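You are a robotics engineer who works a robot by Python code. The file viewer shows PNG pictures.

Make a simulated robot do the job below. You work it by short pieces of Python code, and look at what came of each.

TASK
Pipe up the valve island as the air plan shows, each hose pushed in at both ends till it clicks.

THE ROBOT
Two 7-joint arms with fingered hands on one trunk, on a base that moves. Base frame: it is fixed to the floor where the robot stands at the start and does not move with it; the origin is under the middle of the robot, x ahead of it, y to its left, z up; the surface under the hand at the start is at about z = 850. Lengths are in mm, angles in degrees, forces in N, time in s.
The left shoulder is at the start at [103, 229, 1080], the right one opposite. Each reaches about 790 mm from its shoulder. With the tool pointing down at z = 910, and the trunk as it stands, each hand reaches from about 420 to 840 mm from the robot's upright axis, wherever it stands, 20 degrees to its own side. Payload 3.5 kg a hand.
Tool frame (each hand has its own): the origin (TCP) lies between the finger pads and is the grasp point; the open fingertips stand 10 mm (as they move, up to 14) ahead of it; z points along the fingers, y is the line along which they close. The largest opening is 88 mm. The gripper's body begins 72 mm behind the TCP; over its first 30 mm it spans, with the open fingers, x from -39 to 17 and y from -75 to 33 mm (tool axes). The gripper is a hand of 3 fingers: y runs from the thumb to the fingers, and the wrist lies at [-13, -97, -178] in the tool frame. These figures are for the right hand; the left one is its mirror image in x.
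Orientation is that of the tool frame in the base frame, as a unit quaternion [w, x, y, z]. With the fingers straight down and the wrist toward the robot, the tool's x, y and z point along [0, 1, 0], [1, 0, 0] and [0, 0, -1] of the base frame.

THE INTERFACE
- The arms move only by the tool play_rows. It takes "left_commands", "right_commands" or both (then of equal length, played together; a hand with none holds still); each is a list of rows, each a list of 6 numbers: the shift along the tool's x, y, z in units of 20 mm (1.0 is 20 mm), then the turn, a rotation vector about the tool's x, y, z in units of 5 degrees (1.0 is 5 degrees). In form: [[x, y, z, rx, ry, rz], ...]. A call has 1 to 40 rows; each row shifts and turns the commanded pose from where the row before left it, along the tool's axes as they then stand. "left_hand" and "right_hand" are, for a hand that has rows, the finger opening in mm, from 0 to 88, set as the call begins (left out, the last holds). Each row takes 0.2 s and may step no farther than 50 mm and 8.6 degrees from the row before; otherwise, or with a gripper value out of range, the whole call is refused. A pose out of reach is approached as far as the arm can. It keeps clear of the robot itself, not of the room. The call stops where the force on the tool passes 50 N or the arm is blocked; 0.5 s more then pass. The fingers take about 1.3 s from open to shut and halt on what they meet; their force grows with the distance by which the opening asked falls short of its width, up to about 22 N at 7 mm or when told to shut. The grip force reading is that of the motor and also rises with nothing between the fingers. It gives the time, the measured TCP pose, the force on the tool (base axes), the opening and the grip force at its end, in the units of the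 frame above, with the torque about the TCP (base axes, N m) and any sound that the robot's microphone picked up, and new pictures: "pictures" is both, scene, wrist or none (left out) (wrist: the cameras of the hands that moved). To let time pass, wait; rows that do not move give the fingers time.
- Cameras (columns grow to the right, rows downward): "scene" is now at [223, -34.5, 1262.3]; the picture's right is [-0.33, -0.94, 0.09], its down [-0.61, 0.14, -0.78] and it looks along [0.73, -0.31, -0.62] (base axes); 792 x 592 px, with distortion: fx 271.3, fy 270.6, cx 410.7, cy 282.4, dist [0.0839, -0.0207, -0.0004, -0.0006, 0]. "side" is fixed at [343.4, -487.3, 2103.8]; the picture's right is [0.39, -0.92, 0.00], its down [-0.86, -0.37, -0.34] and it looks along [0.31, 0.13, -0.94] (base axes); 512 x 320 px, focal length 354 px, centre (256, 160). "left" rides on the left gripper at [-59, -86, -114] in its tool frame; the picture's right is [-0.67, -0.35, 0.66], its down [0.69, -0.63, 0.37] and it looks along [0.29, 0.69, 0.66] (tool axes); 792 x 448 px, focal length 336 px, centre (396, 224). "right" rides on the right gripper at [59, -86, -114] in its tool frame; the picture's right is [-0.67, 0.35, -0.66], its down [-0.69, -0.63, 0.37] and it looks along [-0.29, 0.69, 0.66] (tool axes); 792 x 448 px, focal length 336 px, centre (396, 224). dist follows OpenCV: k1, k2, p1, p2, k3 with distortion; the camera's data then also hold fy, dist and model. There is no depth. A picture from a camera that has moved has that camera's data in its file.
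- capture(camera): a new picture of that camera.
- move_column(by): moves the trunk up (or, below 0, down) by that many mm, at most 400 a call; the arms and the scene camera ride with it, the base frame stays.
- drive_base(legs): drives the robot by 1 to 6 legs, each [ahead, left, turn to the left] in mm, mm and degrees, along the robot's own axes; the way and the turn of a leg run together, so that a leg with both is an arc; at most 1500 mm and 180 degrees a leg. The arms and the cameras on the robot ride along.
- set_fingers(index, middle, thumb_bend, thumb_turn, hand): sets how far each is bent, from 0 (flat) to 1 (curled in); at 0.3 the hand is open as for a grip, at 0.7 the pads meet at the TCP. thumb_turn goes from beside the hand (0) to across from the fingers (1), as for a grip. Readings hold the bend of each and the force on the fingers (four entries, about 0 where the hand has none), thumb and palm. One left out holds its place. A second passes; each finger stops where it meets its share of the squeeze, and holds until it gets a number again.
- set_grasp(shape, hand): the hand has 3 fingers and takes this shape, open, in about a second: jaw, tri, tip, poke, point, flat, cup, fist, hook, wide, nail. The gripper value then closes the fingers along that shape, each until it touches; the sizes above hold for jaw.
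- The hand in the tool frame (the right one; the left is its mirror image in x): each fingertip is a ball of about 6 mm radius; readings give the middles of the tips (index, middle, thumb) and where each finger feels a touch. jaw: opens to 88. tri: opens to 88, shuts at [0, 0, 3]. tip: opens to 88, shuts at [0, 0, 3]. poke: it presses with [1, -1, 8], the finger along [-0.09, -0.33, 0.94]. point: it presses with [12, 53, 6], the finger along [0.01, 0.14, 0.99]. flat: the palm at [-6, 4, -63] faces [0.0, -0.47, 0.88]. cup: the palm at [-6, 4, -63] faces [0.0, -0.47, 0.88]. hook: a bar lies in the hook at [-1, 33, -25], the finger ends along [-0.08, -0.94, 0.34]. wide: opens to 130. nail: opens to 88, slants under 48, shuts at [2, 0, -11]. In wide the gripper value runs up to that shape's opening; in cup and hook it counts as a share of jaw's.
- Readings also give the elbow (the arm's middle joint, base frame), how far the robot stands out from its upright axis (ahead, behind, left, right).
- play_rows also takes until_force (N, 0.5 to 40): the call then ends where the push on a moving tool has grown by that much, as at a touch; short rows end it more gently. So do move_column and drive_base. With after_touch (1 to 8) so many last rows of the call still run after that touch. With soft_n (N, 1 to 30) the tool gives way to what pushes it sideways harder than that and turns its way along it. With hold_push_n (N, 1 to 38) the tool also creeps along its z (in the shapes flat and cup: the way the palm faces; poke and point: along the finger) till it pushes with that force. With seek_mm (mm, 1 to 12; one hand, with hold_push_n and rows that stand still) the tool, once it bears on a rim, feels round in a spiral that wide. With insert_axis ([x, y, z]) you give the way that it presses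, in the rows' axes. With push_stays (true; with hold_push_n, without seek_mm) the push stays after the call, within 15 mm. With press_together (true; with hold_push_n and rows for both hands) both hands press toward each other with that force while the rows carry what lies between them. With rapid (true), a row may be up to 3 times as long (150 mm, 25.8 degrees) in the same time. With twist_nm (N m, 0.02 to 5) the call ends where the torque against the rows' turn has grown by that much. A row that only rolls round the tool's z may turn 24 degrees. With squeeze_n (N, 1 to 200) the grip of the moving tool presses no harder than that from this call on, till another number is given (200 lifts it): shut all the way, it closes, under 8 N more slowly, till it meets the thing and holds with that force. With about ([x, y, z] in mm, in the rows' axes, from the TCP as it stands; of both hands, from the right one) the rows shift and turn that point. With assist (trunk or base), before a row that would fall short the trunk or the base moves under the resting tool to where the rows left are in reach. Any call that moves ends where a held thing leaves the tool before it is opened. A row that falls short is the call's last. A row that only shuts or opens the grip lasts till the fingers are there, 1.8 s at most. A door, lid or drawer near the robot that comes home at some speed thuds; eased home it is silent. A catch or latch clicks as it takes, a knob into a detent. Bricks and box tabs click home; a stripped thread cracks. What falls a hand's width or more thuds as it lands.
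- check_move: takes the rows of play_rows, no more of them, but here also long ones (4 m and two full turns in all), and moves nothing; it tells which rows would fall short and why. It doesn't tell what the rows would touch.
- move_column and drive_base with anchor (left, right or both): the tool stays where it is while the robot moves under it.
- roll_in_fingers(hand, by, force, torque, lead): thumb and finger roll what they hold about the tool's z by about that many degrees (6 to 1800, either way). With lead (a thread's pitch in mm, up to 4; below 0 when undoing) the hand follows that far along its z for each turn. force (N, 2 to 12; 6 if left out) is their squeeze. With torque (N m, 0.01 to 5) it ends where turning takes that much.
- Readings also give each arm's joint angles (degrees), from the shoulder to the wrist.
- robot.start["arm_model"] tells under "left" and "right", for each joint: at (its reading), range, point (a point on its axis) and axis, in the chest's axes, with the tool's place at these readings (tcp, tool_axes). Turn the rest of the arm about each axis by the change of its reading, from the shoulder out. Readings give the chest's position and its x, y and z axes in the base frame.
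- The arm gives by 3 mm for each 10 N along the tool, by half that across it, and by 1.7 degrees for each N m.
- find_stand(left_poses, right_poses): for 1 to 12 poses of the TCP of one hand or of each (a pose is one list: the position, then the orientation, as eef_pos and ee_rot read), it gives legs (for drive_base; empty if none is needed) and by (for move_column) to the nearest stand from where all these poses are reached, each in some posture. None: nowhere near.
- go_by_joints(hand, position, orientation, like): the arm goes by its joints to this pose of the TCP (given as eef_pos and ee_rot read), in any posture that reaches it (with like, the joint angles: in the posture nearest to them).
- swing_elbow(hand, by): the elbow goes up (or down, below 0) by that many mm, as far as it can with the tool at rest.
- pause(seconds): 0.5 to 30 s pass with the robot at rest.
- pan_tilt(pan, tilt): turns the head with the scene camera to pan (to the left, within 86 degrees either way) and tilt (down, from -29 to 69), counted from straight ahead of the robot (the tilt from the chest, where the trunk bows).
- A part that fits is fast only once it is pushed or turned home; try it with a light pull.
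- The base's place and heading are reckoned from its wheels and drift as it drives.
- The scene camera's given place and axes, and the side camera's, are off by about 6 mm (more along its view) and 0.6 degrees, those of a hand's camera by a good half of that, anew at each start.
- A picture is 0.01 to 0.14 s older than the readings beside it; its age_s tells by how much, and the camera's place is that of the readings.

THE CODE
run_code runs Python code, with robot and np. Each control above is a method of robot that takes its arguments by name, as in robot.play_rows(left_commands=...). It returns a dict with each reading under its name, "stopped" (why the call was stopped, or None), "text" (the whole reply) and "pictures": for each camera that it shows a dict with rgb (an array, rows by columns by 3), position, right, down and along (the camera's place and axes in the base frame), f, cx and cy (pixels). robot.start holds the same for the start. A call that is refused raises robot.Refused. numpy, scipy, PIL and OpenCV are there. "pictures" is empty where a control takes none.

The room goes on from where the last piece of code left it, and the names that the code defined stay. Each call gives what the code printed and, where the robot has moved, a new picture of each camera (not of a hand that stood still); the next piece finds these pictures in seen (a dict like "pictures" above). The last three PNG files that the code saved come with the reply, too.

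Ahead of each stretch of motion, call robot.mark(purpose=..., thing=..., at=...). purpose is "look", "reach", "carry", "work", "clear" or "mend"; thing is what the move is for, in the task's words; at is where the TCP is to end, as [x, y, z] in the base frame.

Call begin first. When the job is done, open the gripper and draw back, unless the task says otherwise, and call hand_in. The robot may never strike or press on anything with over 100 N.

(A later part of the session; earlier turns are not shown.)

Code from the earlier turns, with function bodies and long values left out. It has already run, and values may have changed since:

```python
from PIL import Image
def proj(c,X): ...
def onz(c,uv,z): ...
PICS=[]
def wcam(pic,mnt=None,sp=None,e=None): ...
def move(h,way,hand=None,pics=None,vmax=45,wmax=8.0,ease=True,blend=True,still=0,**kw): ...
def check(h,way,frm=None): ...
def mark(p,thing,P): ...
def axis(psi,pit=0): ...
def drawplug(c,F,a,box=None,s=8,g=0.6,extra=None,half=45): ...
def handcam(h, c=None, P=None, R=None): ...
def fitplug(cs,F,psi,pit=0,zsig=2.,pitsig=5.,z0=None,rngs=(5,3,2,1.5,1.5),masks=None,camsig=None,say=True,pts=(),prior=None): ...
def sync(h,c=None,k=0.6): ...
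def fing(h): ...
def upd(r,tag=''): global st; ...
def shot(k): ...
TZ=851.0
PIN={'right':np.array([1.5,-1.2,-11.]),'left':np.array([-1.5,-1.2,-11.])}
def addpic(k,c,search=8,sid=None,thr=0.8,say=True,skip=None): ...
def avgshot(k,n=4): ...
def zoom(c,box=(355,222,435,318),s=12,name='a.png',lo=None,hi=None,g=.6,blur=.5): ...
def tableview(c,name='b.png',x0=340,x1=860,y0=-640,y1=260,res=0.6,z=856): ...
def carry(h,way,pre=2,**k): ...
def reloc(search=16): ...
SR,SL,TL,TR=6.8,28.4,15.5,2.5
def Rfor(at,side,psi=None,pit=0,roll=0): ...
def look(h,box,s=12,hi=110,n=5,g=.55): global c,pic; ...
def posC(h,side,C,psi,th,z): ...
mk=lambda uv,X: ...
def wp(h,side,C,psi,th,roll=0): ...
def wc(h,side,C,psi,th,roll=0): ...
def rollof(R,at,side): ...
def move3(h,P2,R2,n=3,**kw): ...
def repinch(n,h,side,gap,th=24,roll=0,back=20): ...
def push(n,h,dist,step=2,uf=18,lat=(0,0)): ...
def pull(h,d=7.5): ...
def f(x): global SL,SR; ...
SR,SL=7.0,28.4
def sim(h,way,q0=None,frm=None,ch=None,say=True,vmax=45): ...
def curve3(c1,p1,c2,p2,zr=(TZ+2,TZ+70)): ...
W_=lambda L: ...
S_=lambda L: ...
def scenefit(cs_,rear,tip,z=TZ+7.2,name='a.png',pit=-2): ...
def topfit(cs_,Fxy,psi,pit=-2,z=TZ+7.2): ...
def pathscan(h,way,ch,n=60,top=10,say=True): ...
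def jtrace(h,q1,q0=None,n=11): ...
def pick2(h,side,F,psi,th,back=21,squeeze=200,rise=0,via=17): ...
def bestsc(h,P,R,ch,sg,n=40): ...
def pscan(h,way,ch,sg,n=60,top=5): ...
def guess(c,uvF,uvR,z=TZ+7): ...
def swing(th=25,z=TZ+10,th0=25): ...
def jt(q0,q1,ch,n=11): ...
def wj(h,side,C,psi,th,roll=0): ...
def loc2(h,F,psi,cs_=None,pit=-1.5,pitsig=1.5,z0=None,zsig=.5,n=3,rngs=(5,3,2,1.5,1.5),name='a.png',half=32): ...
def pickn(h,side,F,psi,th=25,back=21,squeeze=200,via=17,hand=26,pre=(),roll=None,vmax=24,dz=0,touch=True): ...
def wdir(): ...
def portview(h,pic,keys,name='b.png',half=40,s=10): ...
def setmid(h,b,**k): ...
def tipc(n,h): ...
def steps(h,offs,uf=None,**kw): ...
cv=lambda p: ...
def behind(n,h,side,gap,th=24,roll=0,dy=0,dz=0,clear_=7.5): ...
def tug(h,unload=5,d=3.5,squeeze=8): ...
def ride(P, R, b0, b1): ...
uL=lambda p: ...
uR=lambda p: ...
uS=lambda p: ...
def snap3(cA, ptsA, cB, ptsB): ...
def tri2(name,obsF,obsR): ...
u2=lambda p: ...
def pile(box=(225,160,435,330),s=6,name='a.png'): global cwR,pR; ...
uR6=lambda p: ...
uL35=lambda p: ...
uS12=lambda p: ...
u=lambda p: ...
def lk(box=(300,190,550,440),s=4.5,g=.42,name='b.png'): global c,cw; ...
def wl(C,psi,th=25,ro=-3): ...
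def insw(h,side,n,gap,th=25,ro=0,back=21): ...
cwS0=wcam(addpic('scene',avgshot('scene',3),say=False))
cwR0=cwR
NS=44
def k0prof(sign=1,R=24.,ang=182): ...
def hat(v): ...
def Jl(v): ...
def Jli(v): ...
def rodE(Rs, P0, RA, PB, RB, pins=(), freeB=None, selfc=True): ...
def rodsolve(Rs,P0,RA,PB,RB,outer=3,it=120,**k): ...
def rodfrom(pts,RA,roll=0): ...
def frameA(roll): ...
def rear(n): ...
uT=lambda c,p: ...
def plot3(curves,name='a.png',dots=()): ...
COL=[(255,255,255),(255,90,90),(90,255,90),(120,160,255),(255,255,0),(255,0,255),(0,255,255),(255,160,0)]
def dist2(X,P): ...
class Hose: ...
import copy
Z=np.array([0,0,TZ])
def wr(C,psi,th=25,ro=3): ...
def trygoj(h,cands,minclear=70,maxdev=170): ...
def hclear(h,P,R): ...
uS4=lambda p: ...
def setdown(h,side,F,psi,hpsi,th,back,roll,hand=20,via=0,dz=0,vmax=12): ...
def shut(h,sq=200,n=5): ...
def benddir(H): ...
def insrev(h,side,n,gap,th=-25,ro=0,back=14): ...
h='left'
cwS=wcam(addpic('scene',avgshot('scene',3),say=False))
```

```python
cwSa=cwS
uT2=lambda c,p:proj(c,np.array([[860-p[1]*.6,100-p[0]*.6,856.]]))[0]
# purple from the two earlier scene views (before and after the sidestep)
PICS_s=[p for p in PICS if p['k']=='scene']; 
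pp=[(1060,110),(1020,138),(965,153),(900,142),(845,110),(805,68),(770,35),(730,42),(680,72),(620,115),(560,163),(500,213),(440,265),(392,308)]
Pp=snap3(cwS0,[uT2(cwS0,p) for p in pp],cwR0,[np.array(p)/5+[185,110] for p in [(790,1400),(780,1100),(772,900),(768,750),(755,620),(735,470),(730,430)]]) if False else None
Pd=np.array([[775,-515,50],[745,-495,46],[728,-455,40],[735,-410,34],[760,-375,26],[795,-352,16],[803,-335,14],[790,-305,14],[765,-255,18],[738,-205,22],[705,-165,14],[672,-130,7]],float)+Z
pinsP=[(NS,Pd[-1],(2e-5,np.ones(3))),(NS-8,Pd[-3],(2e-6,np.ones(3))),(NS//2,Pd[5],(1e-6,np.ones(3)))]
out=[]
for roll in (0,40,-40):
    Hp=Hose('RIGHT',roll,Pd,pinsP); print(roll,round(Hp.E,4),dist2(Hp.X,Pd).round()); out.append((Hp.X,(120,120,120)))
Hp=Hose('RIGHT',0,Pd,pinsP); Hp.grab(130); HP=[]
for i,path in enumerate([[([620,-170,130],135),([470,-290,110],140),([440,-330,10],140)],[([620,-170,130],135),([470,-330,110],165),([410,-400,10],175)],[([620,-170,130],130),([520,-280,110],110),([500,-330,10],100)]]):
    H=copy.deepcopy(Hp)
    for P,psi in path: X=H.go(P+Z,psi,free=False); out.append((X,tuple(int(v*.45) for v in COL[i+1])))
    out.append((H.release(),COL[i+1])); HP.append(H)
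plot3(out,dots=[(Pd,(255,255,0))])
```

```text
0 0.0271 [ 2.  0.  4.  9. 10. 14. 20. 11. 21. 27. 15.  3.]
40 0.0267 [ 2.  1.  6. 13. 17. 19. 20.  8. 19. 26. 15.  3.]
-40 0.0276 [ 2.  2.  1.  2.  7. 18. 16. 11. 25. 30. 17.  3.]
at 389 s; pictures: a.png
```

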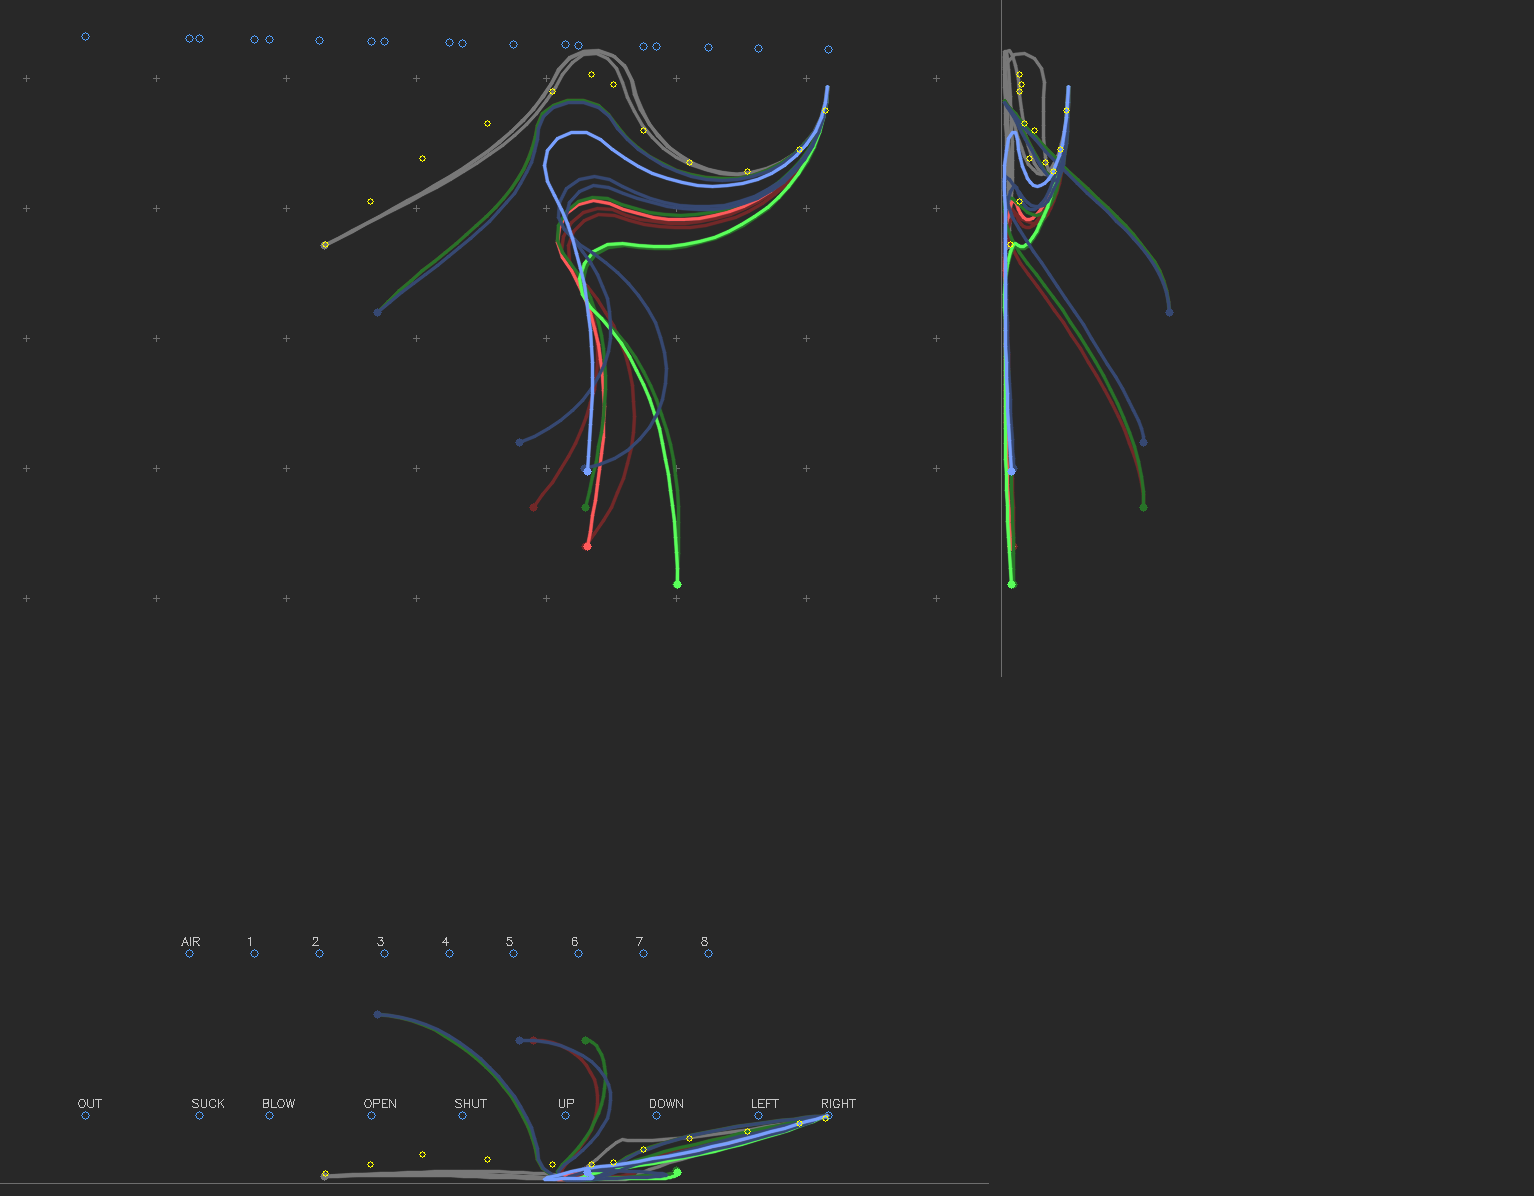

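```python
for nm,p0,th,dp in [('rev',-50,0,35),('rev',-50,-15,35),('rev',-50,15,35),('fwd',130,15,0)]:
    w=[wl([662,-121,45],p0,th),wl([662,-121,9],p0,th),wl([620,-170,120],p0+5,th),wl([470,-290,100],p0+dp*.7,th),wl([432,-330,10],p0+dp,th)]
    t,n_=check(h,w); print(nm,th,n_,t[:150]); sim(h,w)
```

```text
rev 0 22 every row is in reach
0 q [  85   41 -106   48  -66  106   16] minscore 3 lim 3 arm 91 hand 35 body 257
1 q [ 79  37 -97  41 -76 108  14] minscore 21 lim 21 arm 92 hand 23 body 259
2 q [ 87  54 -89  77 -71  97  45] minscore 37 lim 37 arm 106 hand 50 body 273
3 q [  46   41  -43  120 -120   97  108] minscore 24 lim 24 arm 127 hand 114 body 183
4 q [  33   34  -51  120 -138   85  120] minscore 23 lim 23 arm 64 hand 24 body 111
rev -15 22 left hand would fall short: row 15 (row 15: joint 5 at its end (1 is at the shoulder); short by 36.0 mm and 1.0 degrees; another posture of the arm re
0 q [  83   26 -104   23  -91  134    4] minscore 3 lim 3 arm 68 hand 7 body 235
1 q [ 79  25 -95  23 -95 128   8] minscore -109 lim 3 arm 75 hand 15 body 233
2 q [ 87  44 -88  64 -84 117  43] minscore 19 lim 19 arm 80 hand 22 body 250
3 q [  51   38  -47  109 -113  105  107] minscore 35 lim 35 arm 137 hand 88 body 188
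4 q [  36   29  -49  110 -130   96  117] minscore 34 lim 34 arm 66 hand 22 body 128
rev 15 22 every row is in reach
0 q [  82   51 -100   60  -58   91   14] minscore 9 lim 9 arm 118 hand 58 body 253
1 q [ 75  47 -91  55 -66  93  14] minscore 35 lim 35 arm 119 hand 22 body 278
2 q [ 77  61 -77  86 -71  85  45] minscore 48 lim 48 arm 133 hand 59 body 288
3 q [  38   42  -38  129 -128   89  106] minscore 15 lim 15 arm 108 hand 113 body 171
4 q [  26   34  -50  128 -152   80  119] minscore 12 lim 12 arm 53 hand 23 body 81
fwd 15 23 left hand would fall short: row 20, 21, 22, 23 (row 20: the arm would meet the robot's body; short by 15.0 mm and 0.0 degrees; the last pose is in rea
0 q [  77   47  -86   98   88 -121  149] minscore 23 lim 23 arm 184 hand 58 body 235
1 q [  66   43  -78   94   80 -124  146] minscore 26 lim 26 arm 144 hand 22 body 270
2 q [ 103   44 -105  107  112 -118  165] minscore 7 lim 7 arm 185 hand 59 body 249
3 q [ 146   -1 -128  118  130  -63  166] minscore 3 lim 3 arm 258 hand 113 body 3
4 q [ 140  -20 -129  106  133  -59  169] minscore -102 lim 3 arm 194 hand 25 body -7
at 389 s; pictures: scene, side
```

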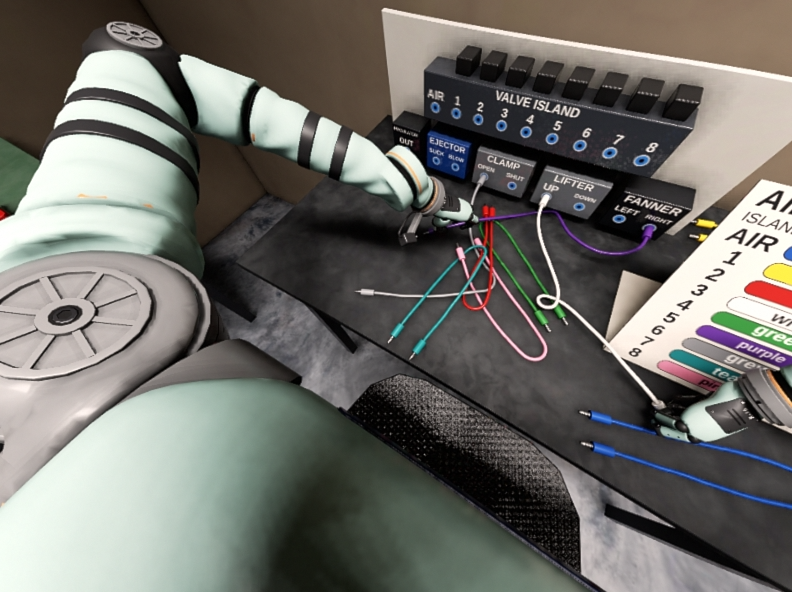

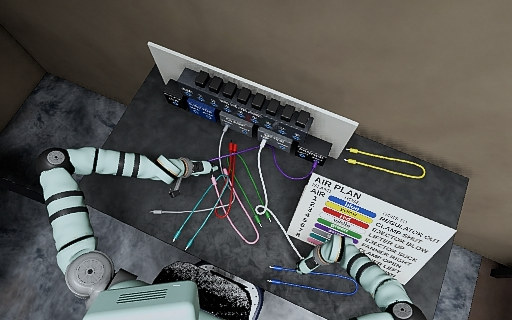

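```python
mark('mend','purple hose, lying across red',wl([662,-121,9],-50,12)[0])
r=move(h,[wl([662,-121,42],-50,12)],hand=25,vmax=30)
Fp,psp,pip=loc2(h,[652,-109,858],130,cwS0,rngs=(9,5,3,2,1.5),pit=-3,pitsig=3)
```

```text
left t=392.5 P=[ 661.2 -125.9  881.3] F=[-0.4  0.2 -0.6] M=[0.   0.05 0.02] w=26.3 g=0.1 q=[  66   48  -65   59  155 -107  -92] el=[ 457.   47. 1122.] err=[-1.9 -0.9 -1.3] 0.3deg
   right_touch : [[2.5, 5.3, -9.1], None, [1.3, -8.4, -10.1]]
   left joints allow a turn about the tool's z of : [140.0, -90.0]
plug [ 653.4 -105.5  858. ] psi 116.2 pit -3.5 cam shifts [-0.   0.  -0.8 -0.1]
at 392 s; pictures: scene, left, side, a.png
```

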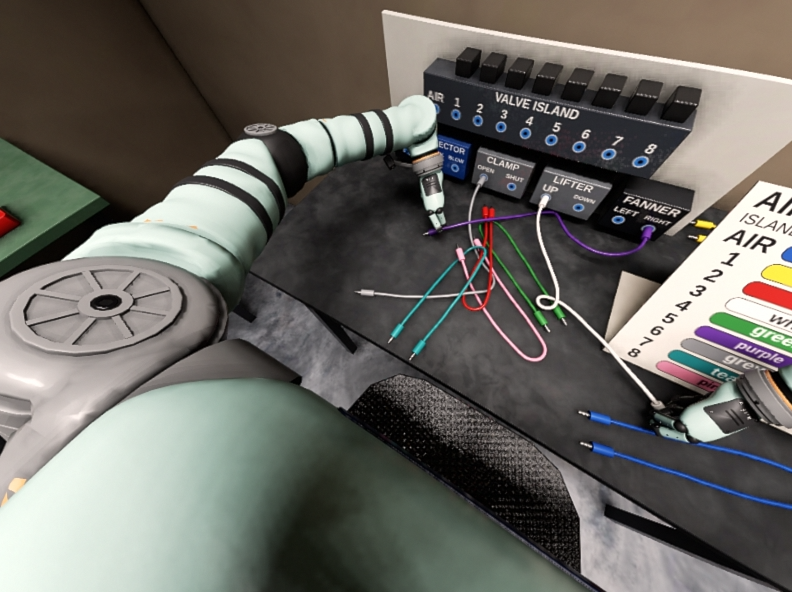

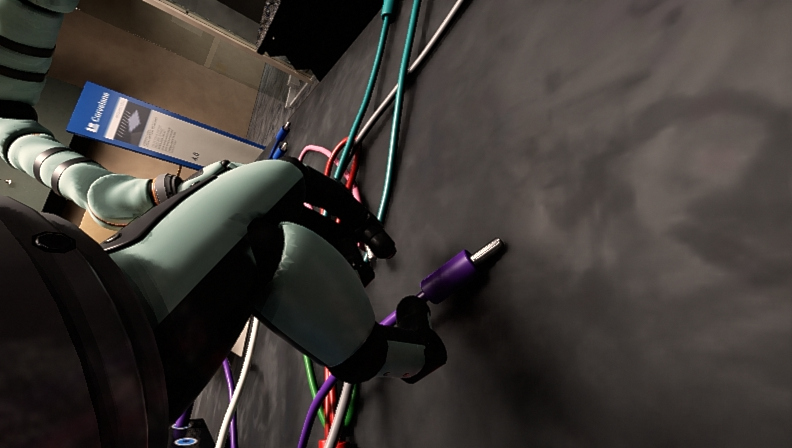

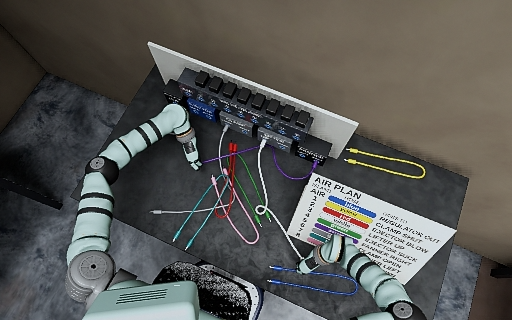

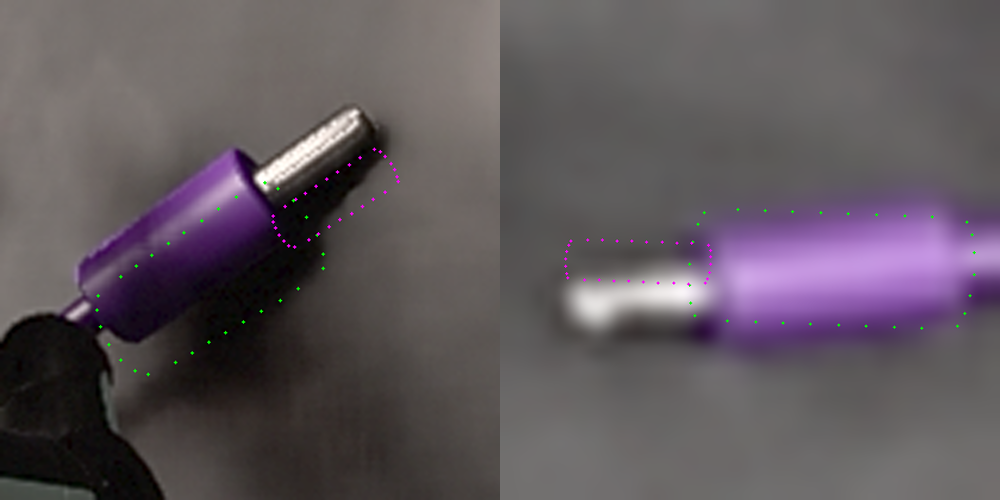

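```python
cw=loc2.cw; cwS=wcam(addpic('scene',avgshot('scene',3),say=False))
zoom(cwS,(412,215,462,250),20,'b.png',hi=160,g=.6); zoom(cw,(405,225,515,310),10,'a.png',hi=140,g=.55)
for z in (7,9,11): print(z,onz(cw,(469,260),TZ+z).round(1),onz(cw,(426,293),TZ+z).round(1),onz(cw,(498,241),TZ+z).round(1))
```

```text
7 [ 647.2 -111.8  858. ] [ 662.3 -141.   858. ] [640.2 -95.3 858. ]
9 [ 647.8 -110.   860. ] [ 662.6 -138.7  860. ] [640.9 -93.8 860. ]
11 [ 648.3 -108.2  862. ] [ 662.8 -136.4  862. ] [641.6 -92.2 862. ]
at 392 s; pictures: b.png, a.png
```

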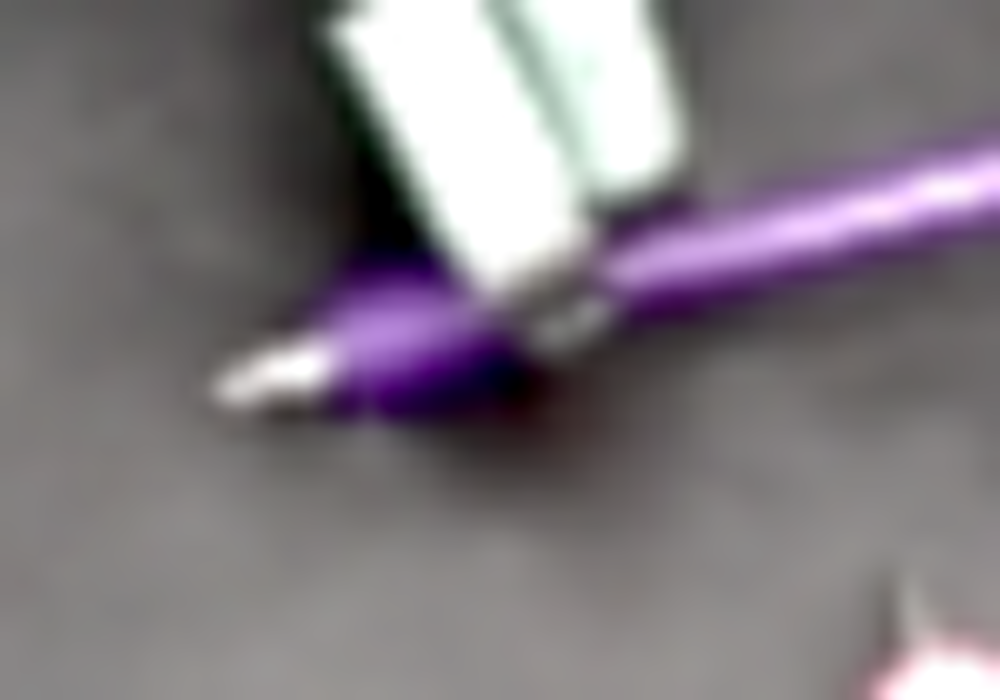

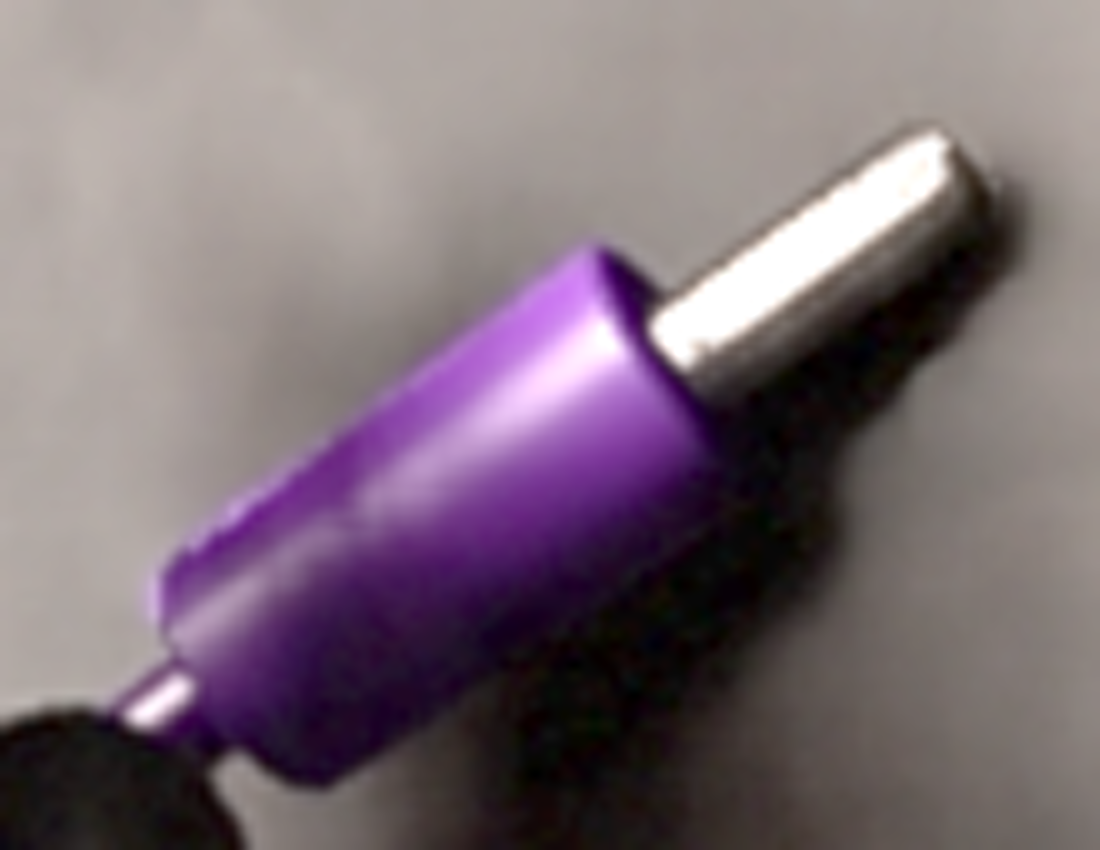

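```python
a10=lambda p:np.array(p)/10+[405,225]-.5+.05; s20=lambda p:np.array(p)/20+[412,215]-.5+.025
pts=[(0,TL,a10((958,172)),.7),(0,0,a10((668,368)),.7),(0,-SL,a10((245,685)),1.5),(1,TL,s20((213,397)),.5),(1,0,s20((335,360)),.7)]
Fp,psp,pip=fitplug([cw,cwS],np.array([647.,-111,858]),118,-12,zsig=1,pitsig=6,camsig=[.3,.8],pts=pts,rngs=())
Image.fromarray(np.hstack([drawplug(c_,Fp,axis(psp,pip),half=32) for c_ in (cw,cwS)])).save('a.png')
w=[wl([655,-124,10],psp-180,12),wl([620,-170,120],-50,10),wl([470,-290,100],-25,5),wl([432,-330,10],-15,0)]
print(check(h,w)); sim(h,w)
```

```text
plug [ 648.  -109.5  858.2] psi 123.1 pit -12.1 cam shifts [-0.   0.  -0.3  0.1]
('every row is in reach', 11)
0 q [  62   41  -57   52  149 -118  -93] minscore 15 lim 15 arm 116 hand 23 body 264
1 q [  55   42  -32   80  150 -132  -51] minscore 14 lim 14 arm 129 hand 60 body 268
2 q [  33   28  -28  123  117 -118   -7] minscore 20 lim 20 arm 62 hand 114 body 177
3 q [  12    4  -25  119   95 -133   -8] minscore 22 lim 22 arm 27 hand 24 body 31
at 392 s; pictures: scene, side, a.png
```

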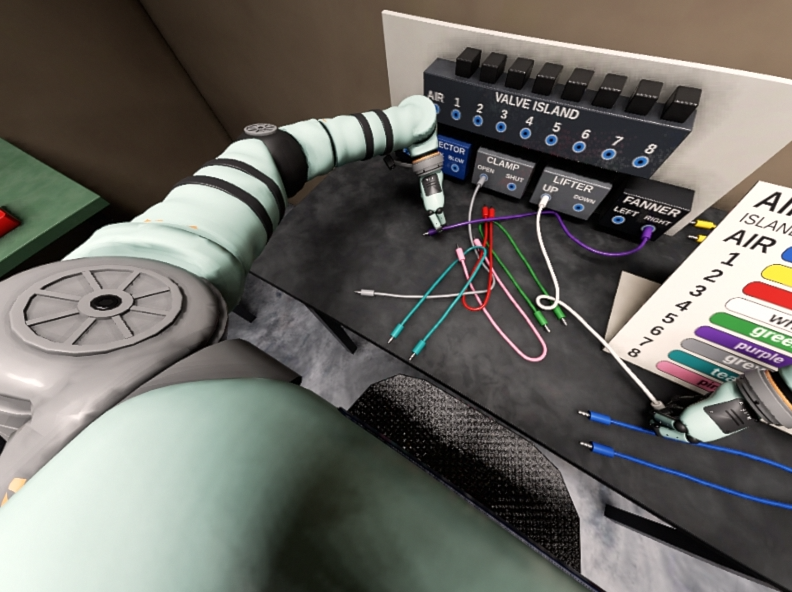

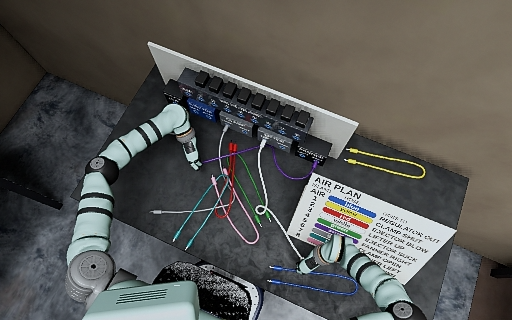

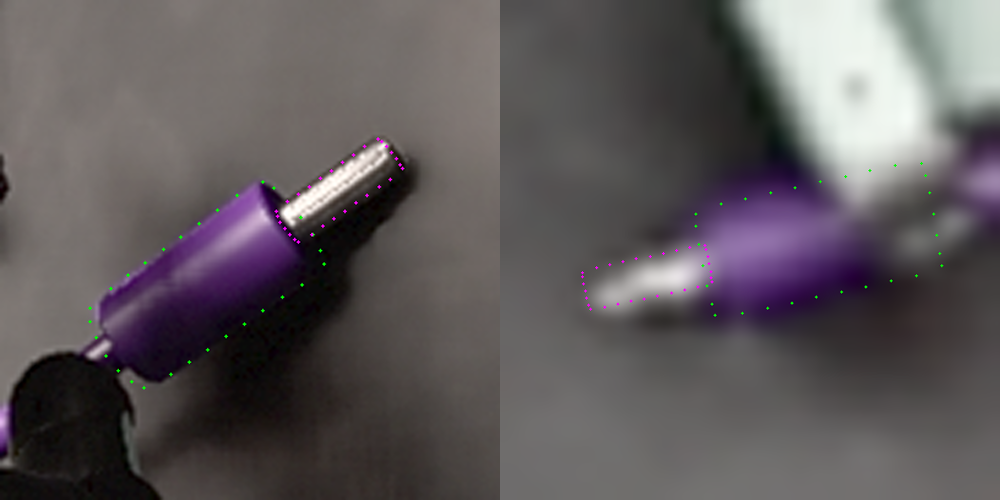

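```python
C=Fp-14*axis(psp,pip); print(C-Z)
r=move(h,[wp(h,-1,C+[0,0,15],psp-180,12,-3),wp(h,-1,C+[0,0,-.3],psp-180,12,-3)],vmax=12,hand=23,still=1)
P,R=sync(h,shot(h),.8); print('PIN',(P+R@PIN[h]-Z).round(1))
r=shut(h)
```

```text
[ 655.5  -120.92   10.13]
left t=394.4 P=[ 656.1 -125.   850.7] F=[ 0.8  0.  -0.1] M=[-0.07  0.   -0.02] w=23.9 g=0.1 q=[  64   43  -62   53  152 -115  -95] el=[ 463.   27. 1097.] err=[0.  0.  0.2] 0.3deg
   right_touch : [[1.4, 5.3, -9.0], None, [1.0, -8.3, -10.6]]
   left joints allow a turn about the tool's z of : [130.0, -100.0]
PIN [ 656.  -120.8    9.9]
left t=396.3 P=[ 656.  -124.6  851. ] F=[-0.4 -0.6  0.5] M=[-0.03  0.02  0.  ] w=7.3 g=22.5 q=[  64   43  -62   53  152 -115  -95] el=[ 463.   27. 1097.] err=[-0.5  0.3  0.5] 0.1deg
   left_mean force : [-0.16, -0.14, 0.08]
   left_touch : [[-2.7, 5.2, -9.1], None, [-1.6, -8.1, -9.6]]
   right_mean force : [0.24, 0.34, -0.2]
   right_touch : [[1.3, 5.6, -8.8], None, [0.8, -7.7, -9.4]]
   left joints allow a turn about the tool's z of : [130.0, -100.0]
  tips [[-3.2, 8.1, -10.3], [8.1, -3.3, -48.2], [-2.0, -12.8, -12.0]] ff [17.5, 0.0, 0.1, 0.0, 18.1, 0.0] touch [[-2.7, 5.2, -9.1], None, [-1.6, -8.1, -9.6]]
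at 396 s; pictures: scene, left, side
```

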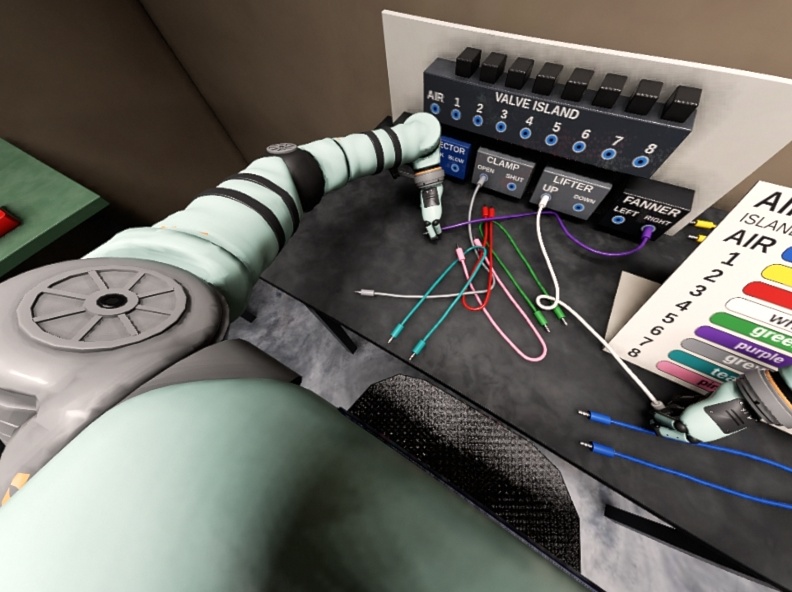

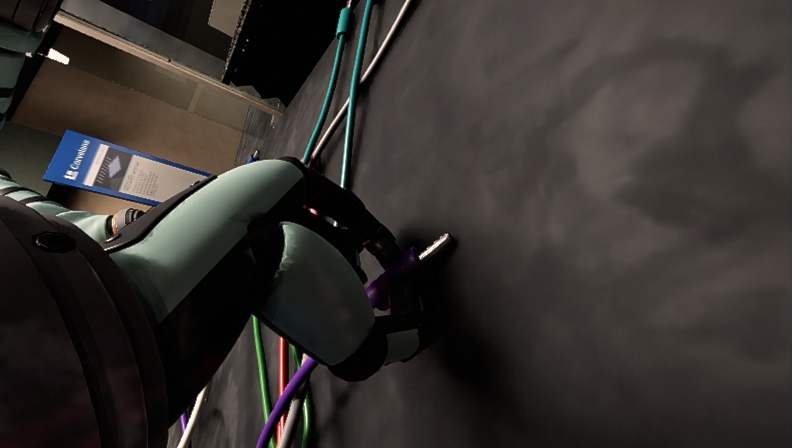

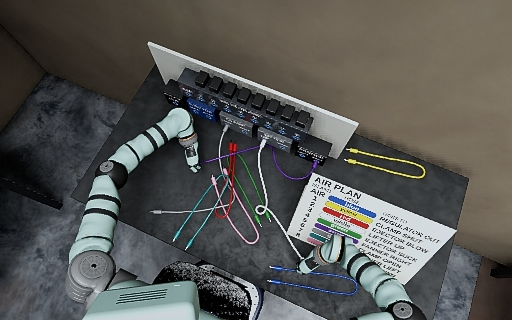

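```python
w=[wl([640,-140,90],-55,12),wl([575,-205,135],-45,10),wl([470,-305,105],-25,5),wl([436,-338,40],-15,0),wl([432,-340,13],-15,0)]
print(check(h,w))
mark('mend','purple hose, laid clear of red',w[-1][0])
r=carry(h,w,vmax=32)
cwS=wcam(addpic('scene',avgshot('scene',2),say=False)); tableview(cwS,'a.png',340,860,-600,20,0.55)
```

```text
('every row is in reach', 10)
rows 18
left t=400.3 P=[ 432.4 -341.3  853.1] F=[0.4 0.4 0. ] M=[0.   0.02 0.01] w=6.7 g=22.0 q=[ 56  44 -76 121  88 -56  -8] el=[ 435.   42. 1065.] err=[-0.6  0.8  0. ] 0.3deg
   left_touch : [[-2.7, 5.6, -9.2], None, [-1.2, -8.1, -11.0]]
   right_touch : [[2.7, 5.2, -9.2], None, [2.2, -8.2, -9.5]]
   left joints allow a turn about the tool's z of : [240.0, -130.0]
  tips [[-3.2, 8.1, -10.3], [7.3, -3.2, -49.4], [-2.0, -12.8, -12.0]] ff [17.2, 0.1, 0.0, 0.0, 17.8, 0.0] touch [[-2.7, 5.6, -9.2], None, [-1.2, -8.1, -11.0]]
at 401 s; pictures: scene, left, side, a.png
```

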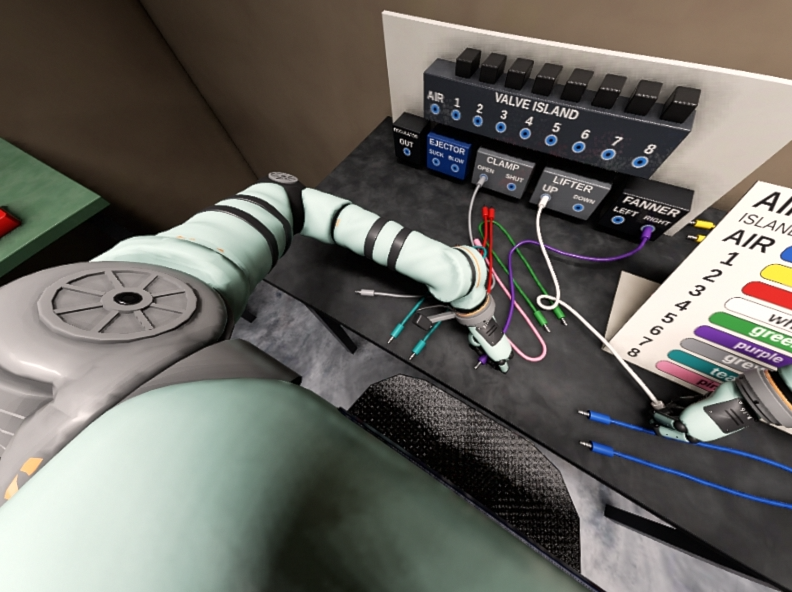

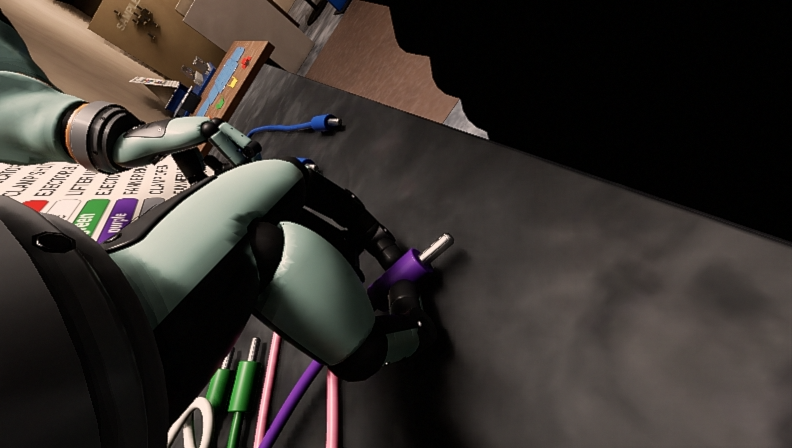

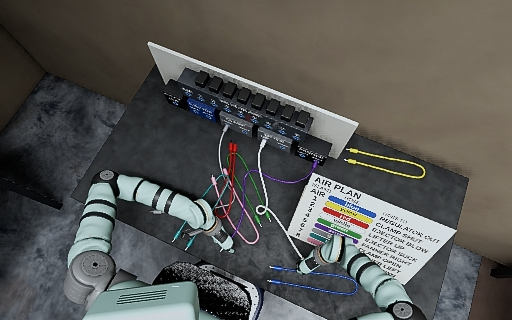

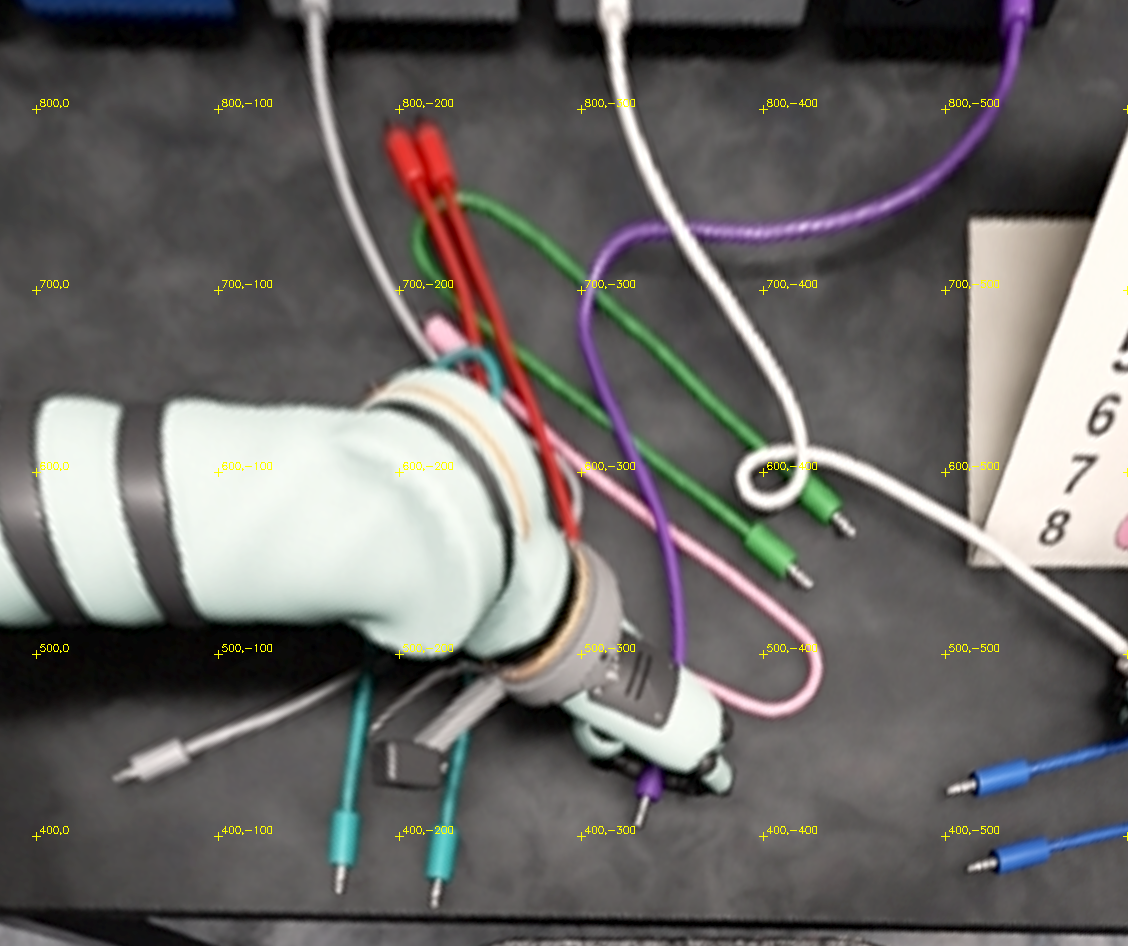

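```python
r=move(h,[wl([432,-340,9],-15,0)],vmax=4)
r=upd(robot.play_rows(left_commands=[[0]*6]*3,left_hand=22))
w=[wl([433,-339,35],-15,2),wl([520,-250,60],-12,10),wl([572,-196,38],-11,15)]; print(check(h,w))
mark('mend','teal hose, lying across red and under the pink plug',wl([572,-196,7],-11,15)[0])
r=move(h,w,vmax=32,hand=20)
c=avgshot(h,3); cw=handcam(h,c,*sync(h,c)); tableview(cw,'a.png',470,690,-300,-100,0.22,z=856)
tableview(cwSa,'b.png',470,690,-300,-100,0.22,z=856)
```

```text
left t=401.7 P=[ 431.3 -341.5  849.4] F=[-0.4  0.3  0.1] M=[-0.01  0.03  0.04] w=6.6 g=22.1 q=[ 56  44 -76 121  87 -56  -9] el=[ 432.   42. 1062.] err=[-1.7  0.6  0.3] 0.3deg
   left_touch : [[-2.3, 5.4, -8.6], None, [-2.7, -7.6, -10.4]]
   right_touch : [[1.9, 5.2, -9.6], None, [2.3, -8.5, -9.8]]
   left joints allow a turn about the tool's z of : [240.0, -130.0]
('every row is in reach', 6)
left t=405.7 P=[ 573.9 -196.2  879.9] F=[-0.5 -0.4  0.4] M=[-0.01  0.02  0.  ] w=20.1 g=0.0 q=[ 51  65 -62 111 111 -50 -51] el=[ 377.  127. 1121.] err=[-2.   2.3  1.1] 0.2deg
   right_touch : [[2.5, 4.4, -9.7], None, [1.3, -8.5, -8.8]]
   left joints allow a turn about the tool's z of : [220.0, -160.0]
at 406 s; pictures: scene, left, side, a.png, b.png
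```

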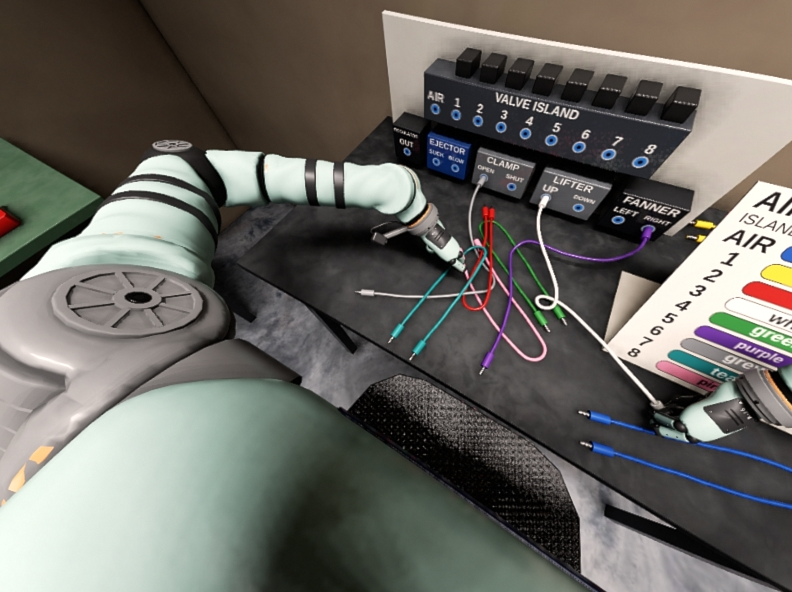

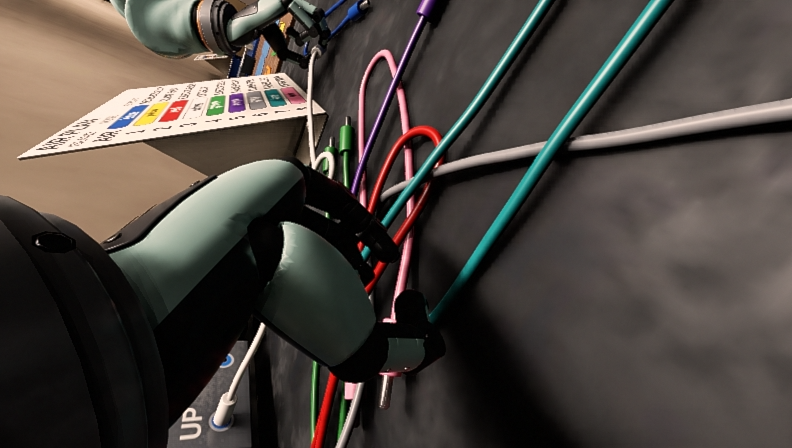

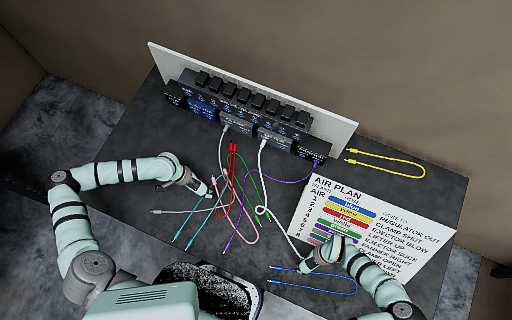

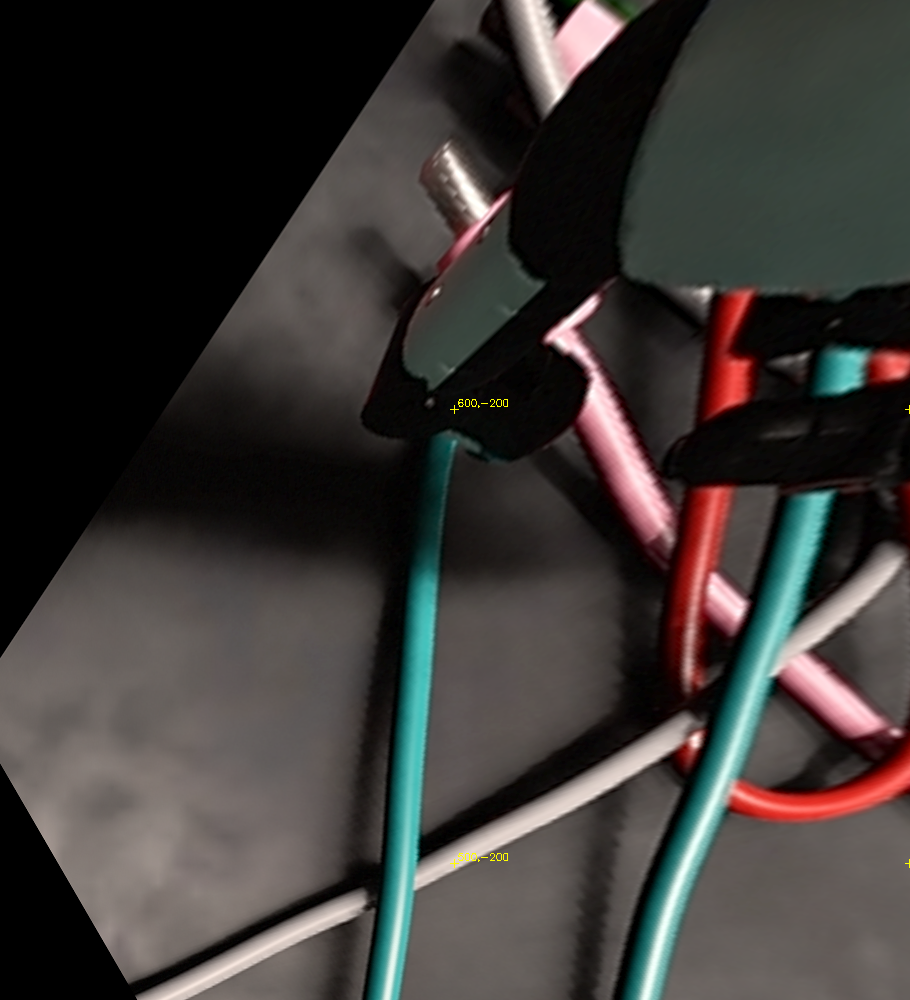

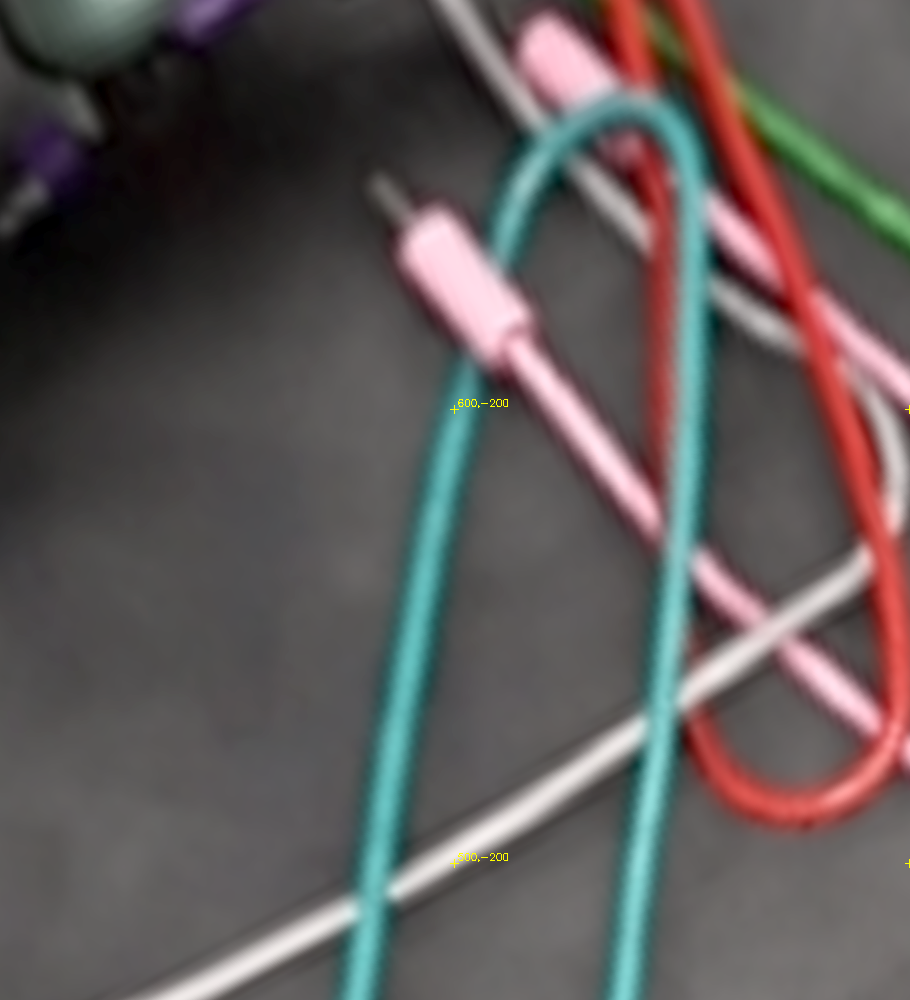

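```python
r=setdown(h,-1,[570,-194.5,858],-9,-9,15,0,-3,hand=18,vmax=14)
r=shut(h,20)
```

```text
left t=406.6 P=[ 572.8 -196.2  852. ] F=[-0.4  0.2 -0.4] M=[ 0.   -0.01 -0.01] w=18.0 g=0.1 q=[ 48  63 -63 109 107 -47 -51] el=[ 377.  127. 1104.] err=[-1.2  0.7  0.2] 0.4deg
   right_touch : [[2.3, 4.5, -9.0], None, [0.3, -7.5, -9.0]]
   left joints allow a turn about the tool's z of : [260.0, -150.0]
left t=408.2 P=[ 574.4 -196.9  847.4] F=[ 0.6 -0.6  0.7] M=[0.   0.02 0.01] w=17.9 g=0.1 q=[ 48  63 -63 108 107 -47 -52] el=[ 377.  122. 1100.] err=[ 0.4 -0.   3.6] 0.2deg
  STOPPED: stopped in row 5 (left hand): the force on the tool changed by as much as was asked; the commanded pose now lies on the row's line, as far along as the tool got
   left_touch : [None, None, [-6.6, -11.6, -5.4]]
   right_touch : [[3.3, 6.2, -10.0], None, [1.2, -7.6, -8.6]]
   left joints allow a turn about the tool's z of : [260.0, -150.0]
   stopped in row 5 (left hand) : the force on the tool changed by as much as was asked; the commanded pose now lies on the row's line, as far along as the tool got
  pinch height 6.2 tips [5.5, 35.4, 6.0]
left t=410.0 P=[ 574.2 -197.1  847.8] F=[ 0.8 -0.3  2.4] M=[-0.01 -0.02  0.06] w=0.0 g=19.8 q=[ 48  63 -63 108 107 -47 -52] el=[ 375.  119. 1098.] err=[-0.4 -0.2  0.8] 0.1deg
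   left_mean force : [-0.08, -0.67, 1.62]
   left_touch : [[-6.0, 1.1, -4.4], None, None]
   right_mean force : [0.46, 0.54, -0.43]
   right_touch : [[3.0, 6.6, -10.0], None, [1.4, -7.3, -8.8]]
   left joints allow a turn about the tool's z of : [260.0, -150.0]
  tips [[-2.9, 5.2, -10.5], [6.7, -2.9, -42.4], [-1.8, -8.7, -10.7]] ff [2.5, 0.0, 0.0, 0.1, 0.0, 0.0] touch [[-6.0, 1.1, -4.4], None, None]
at 410 s; pictures: scene, left, side
```

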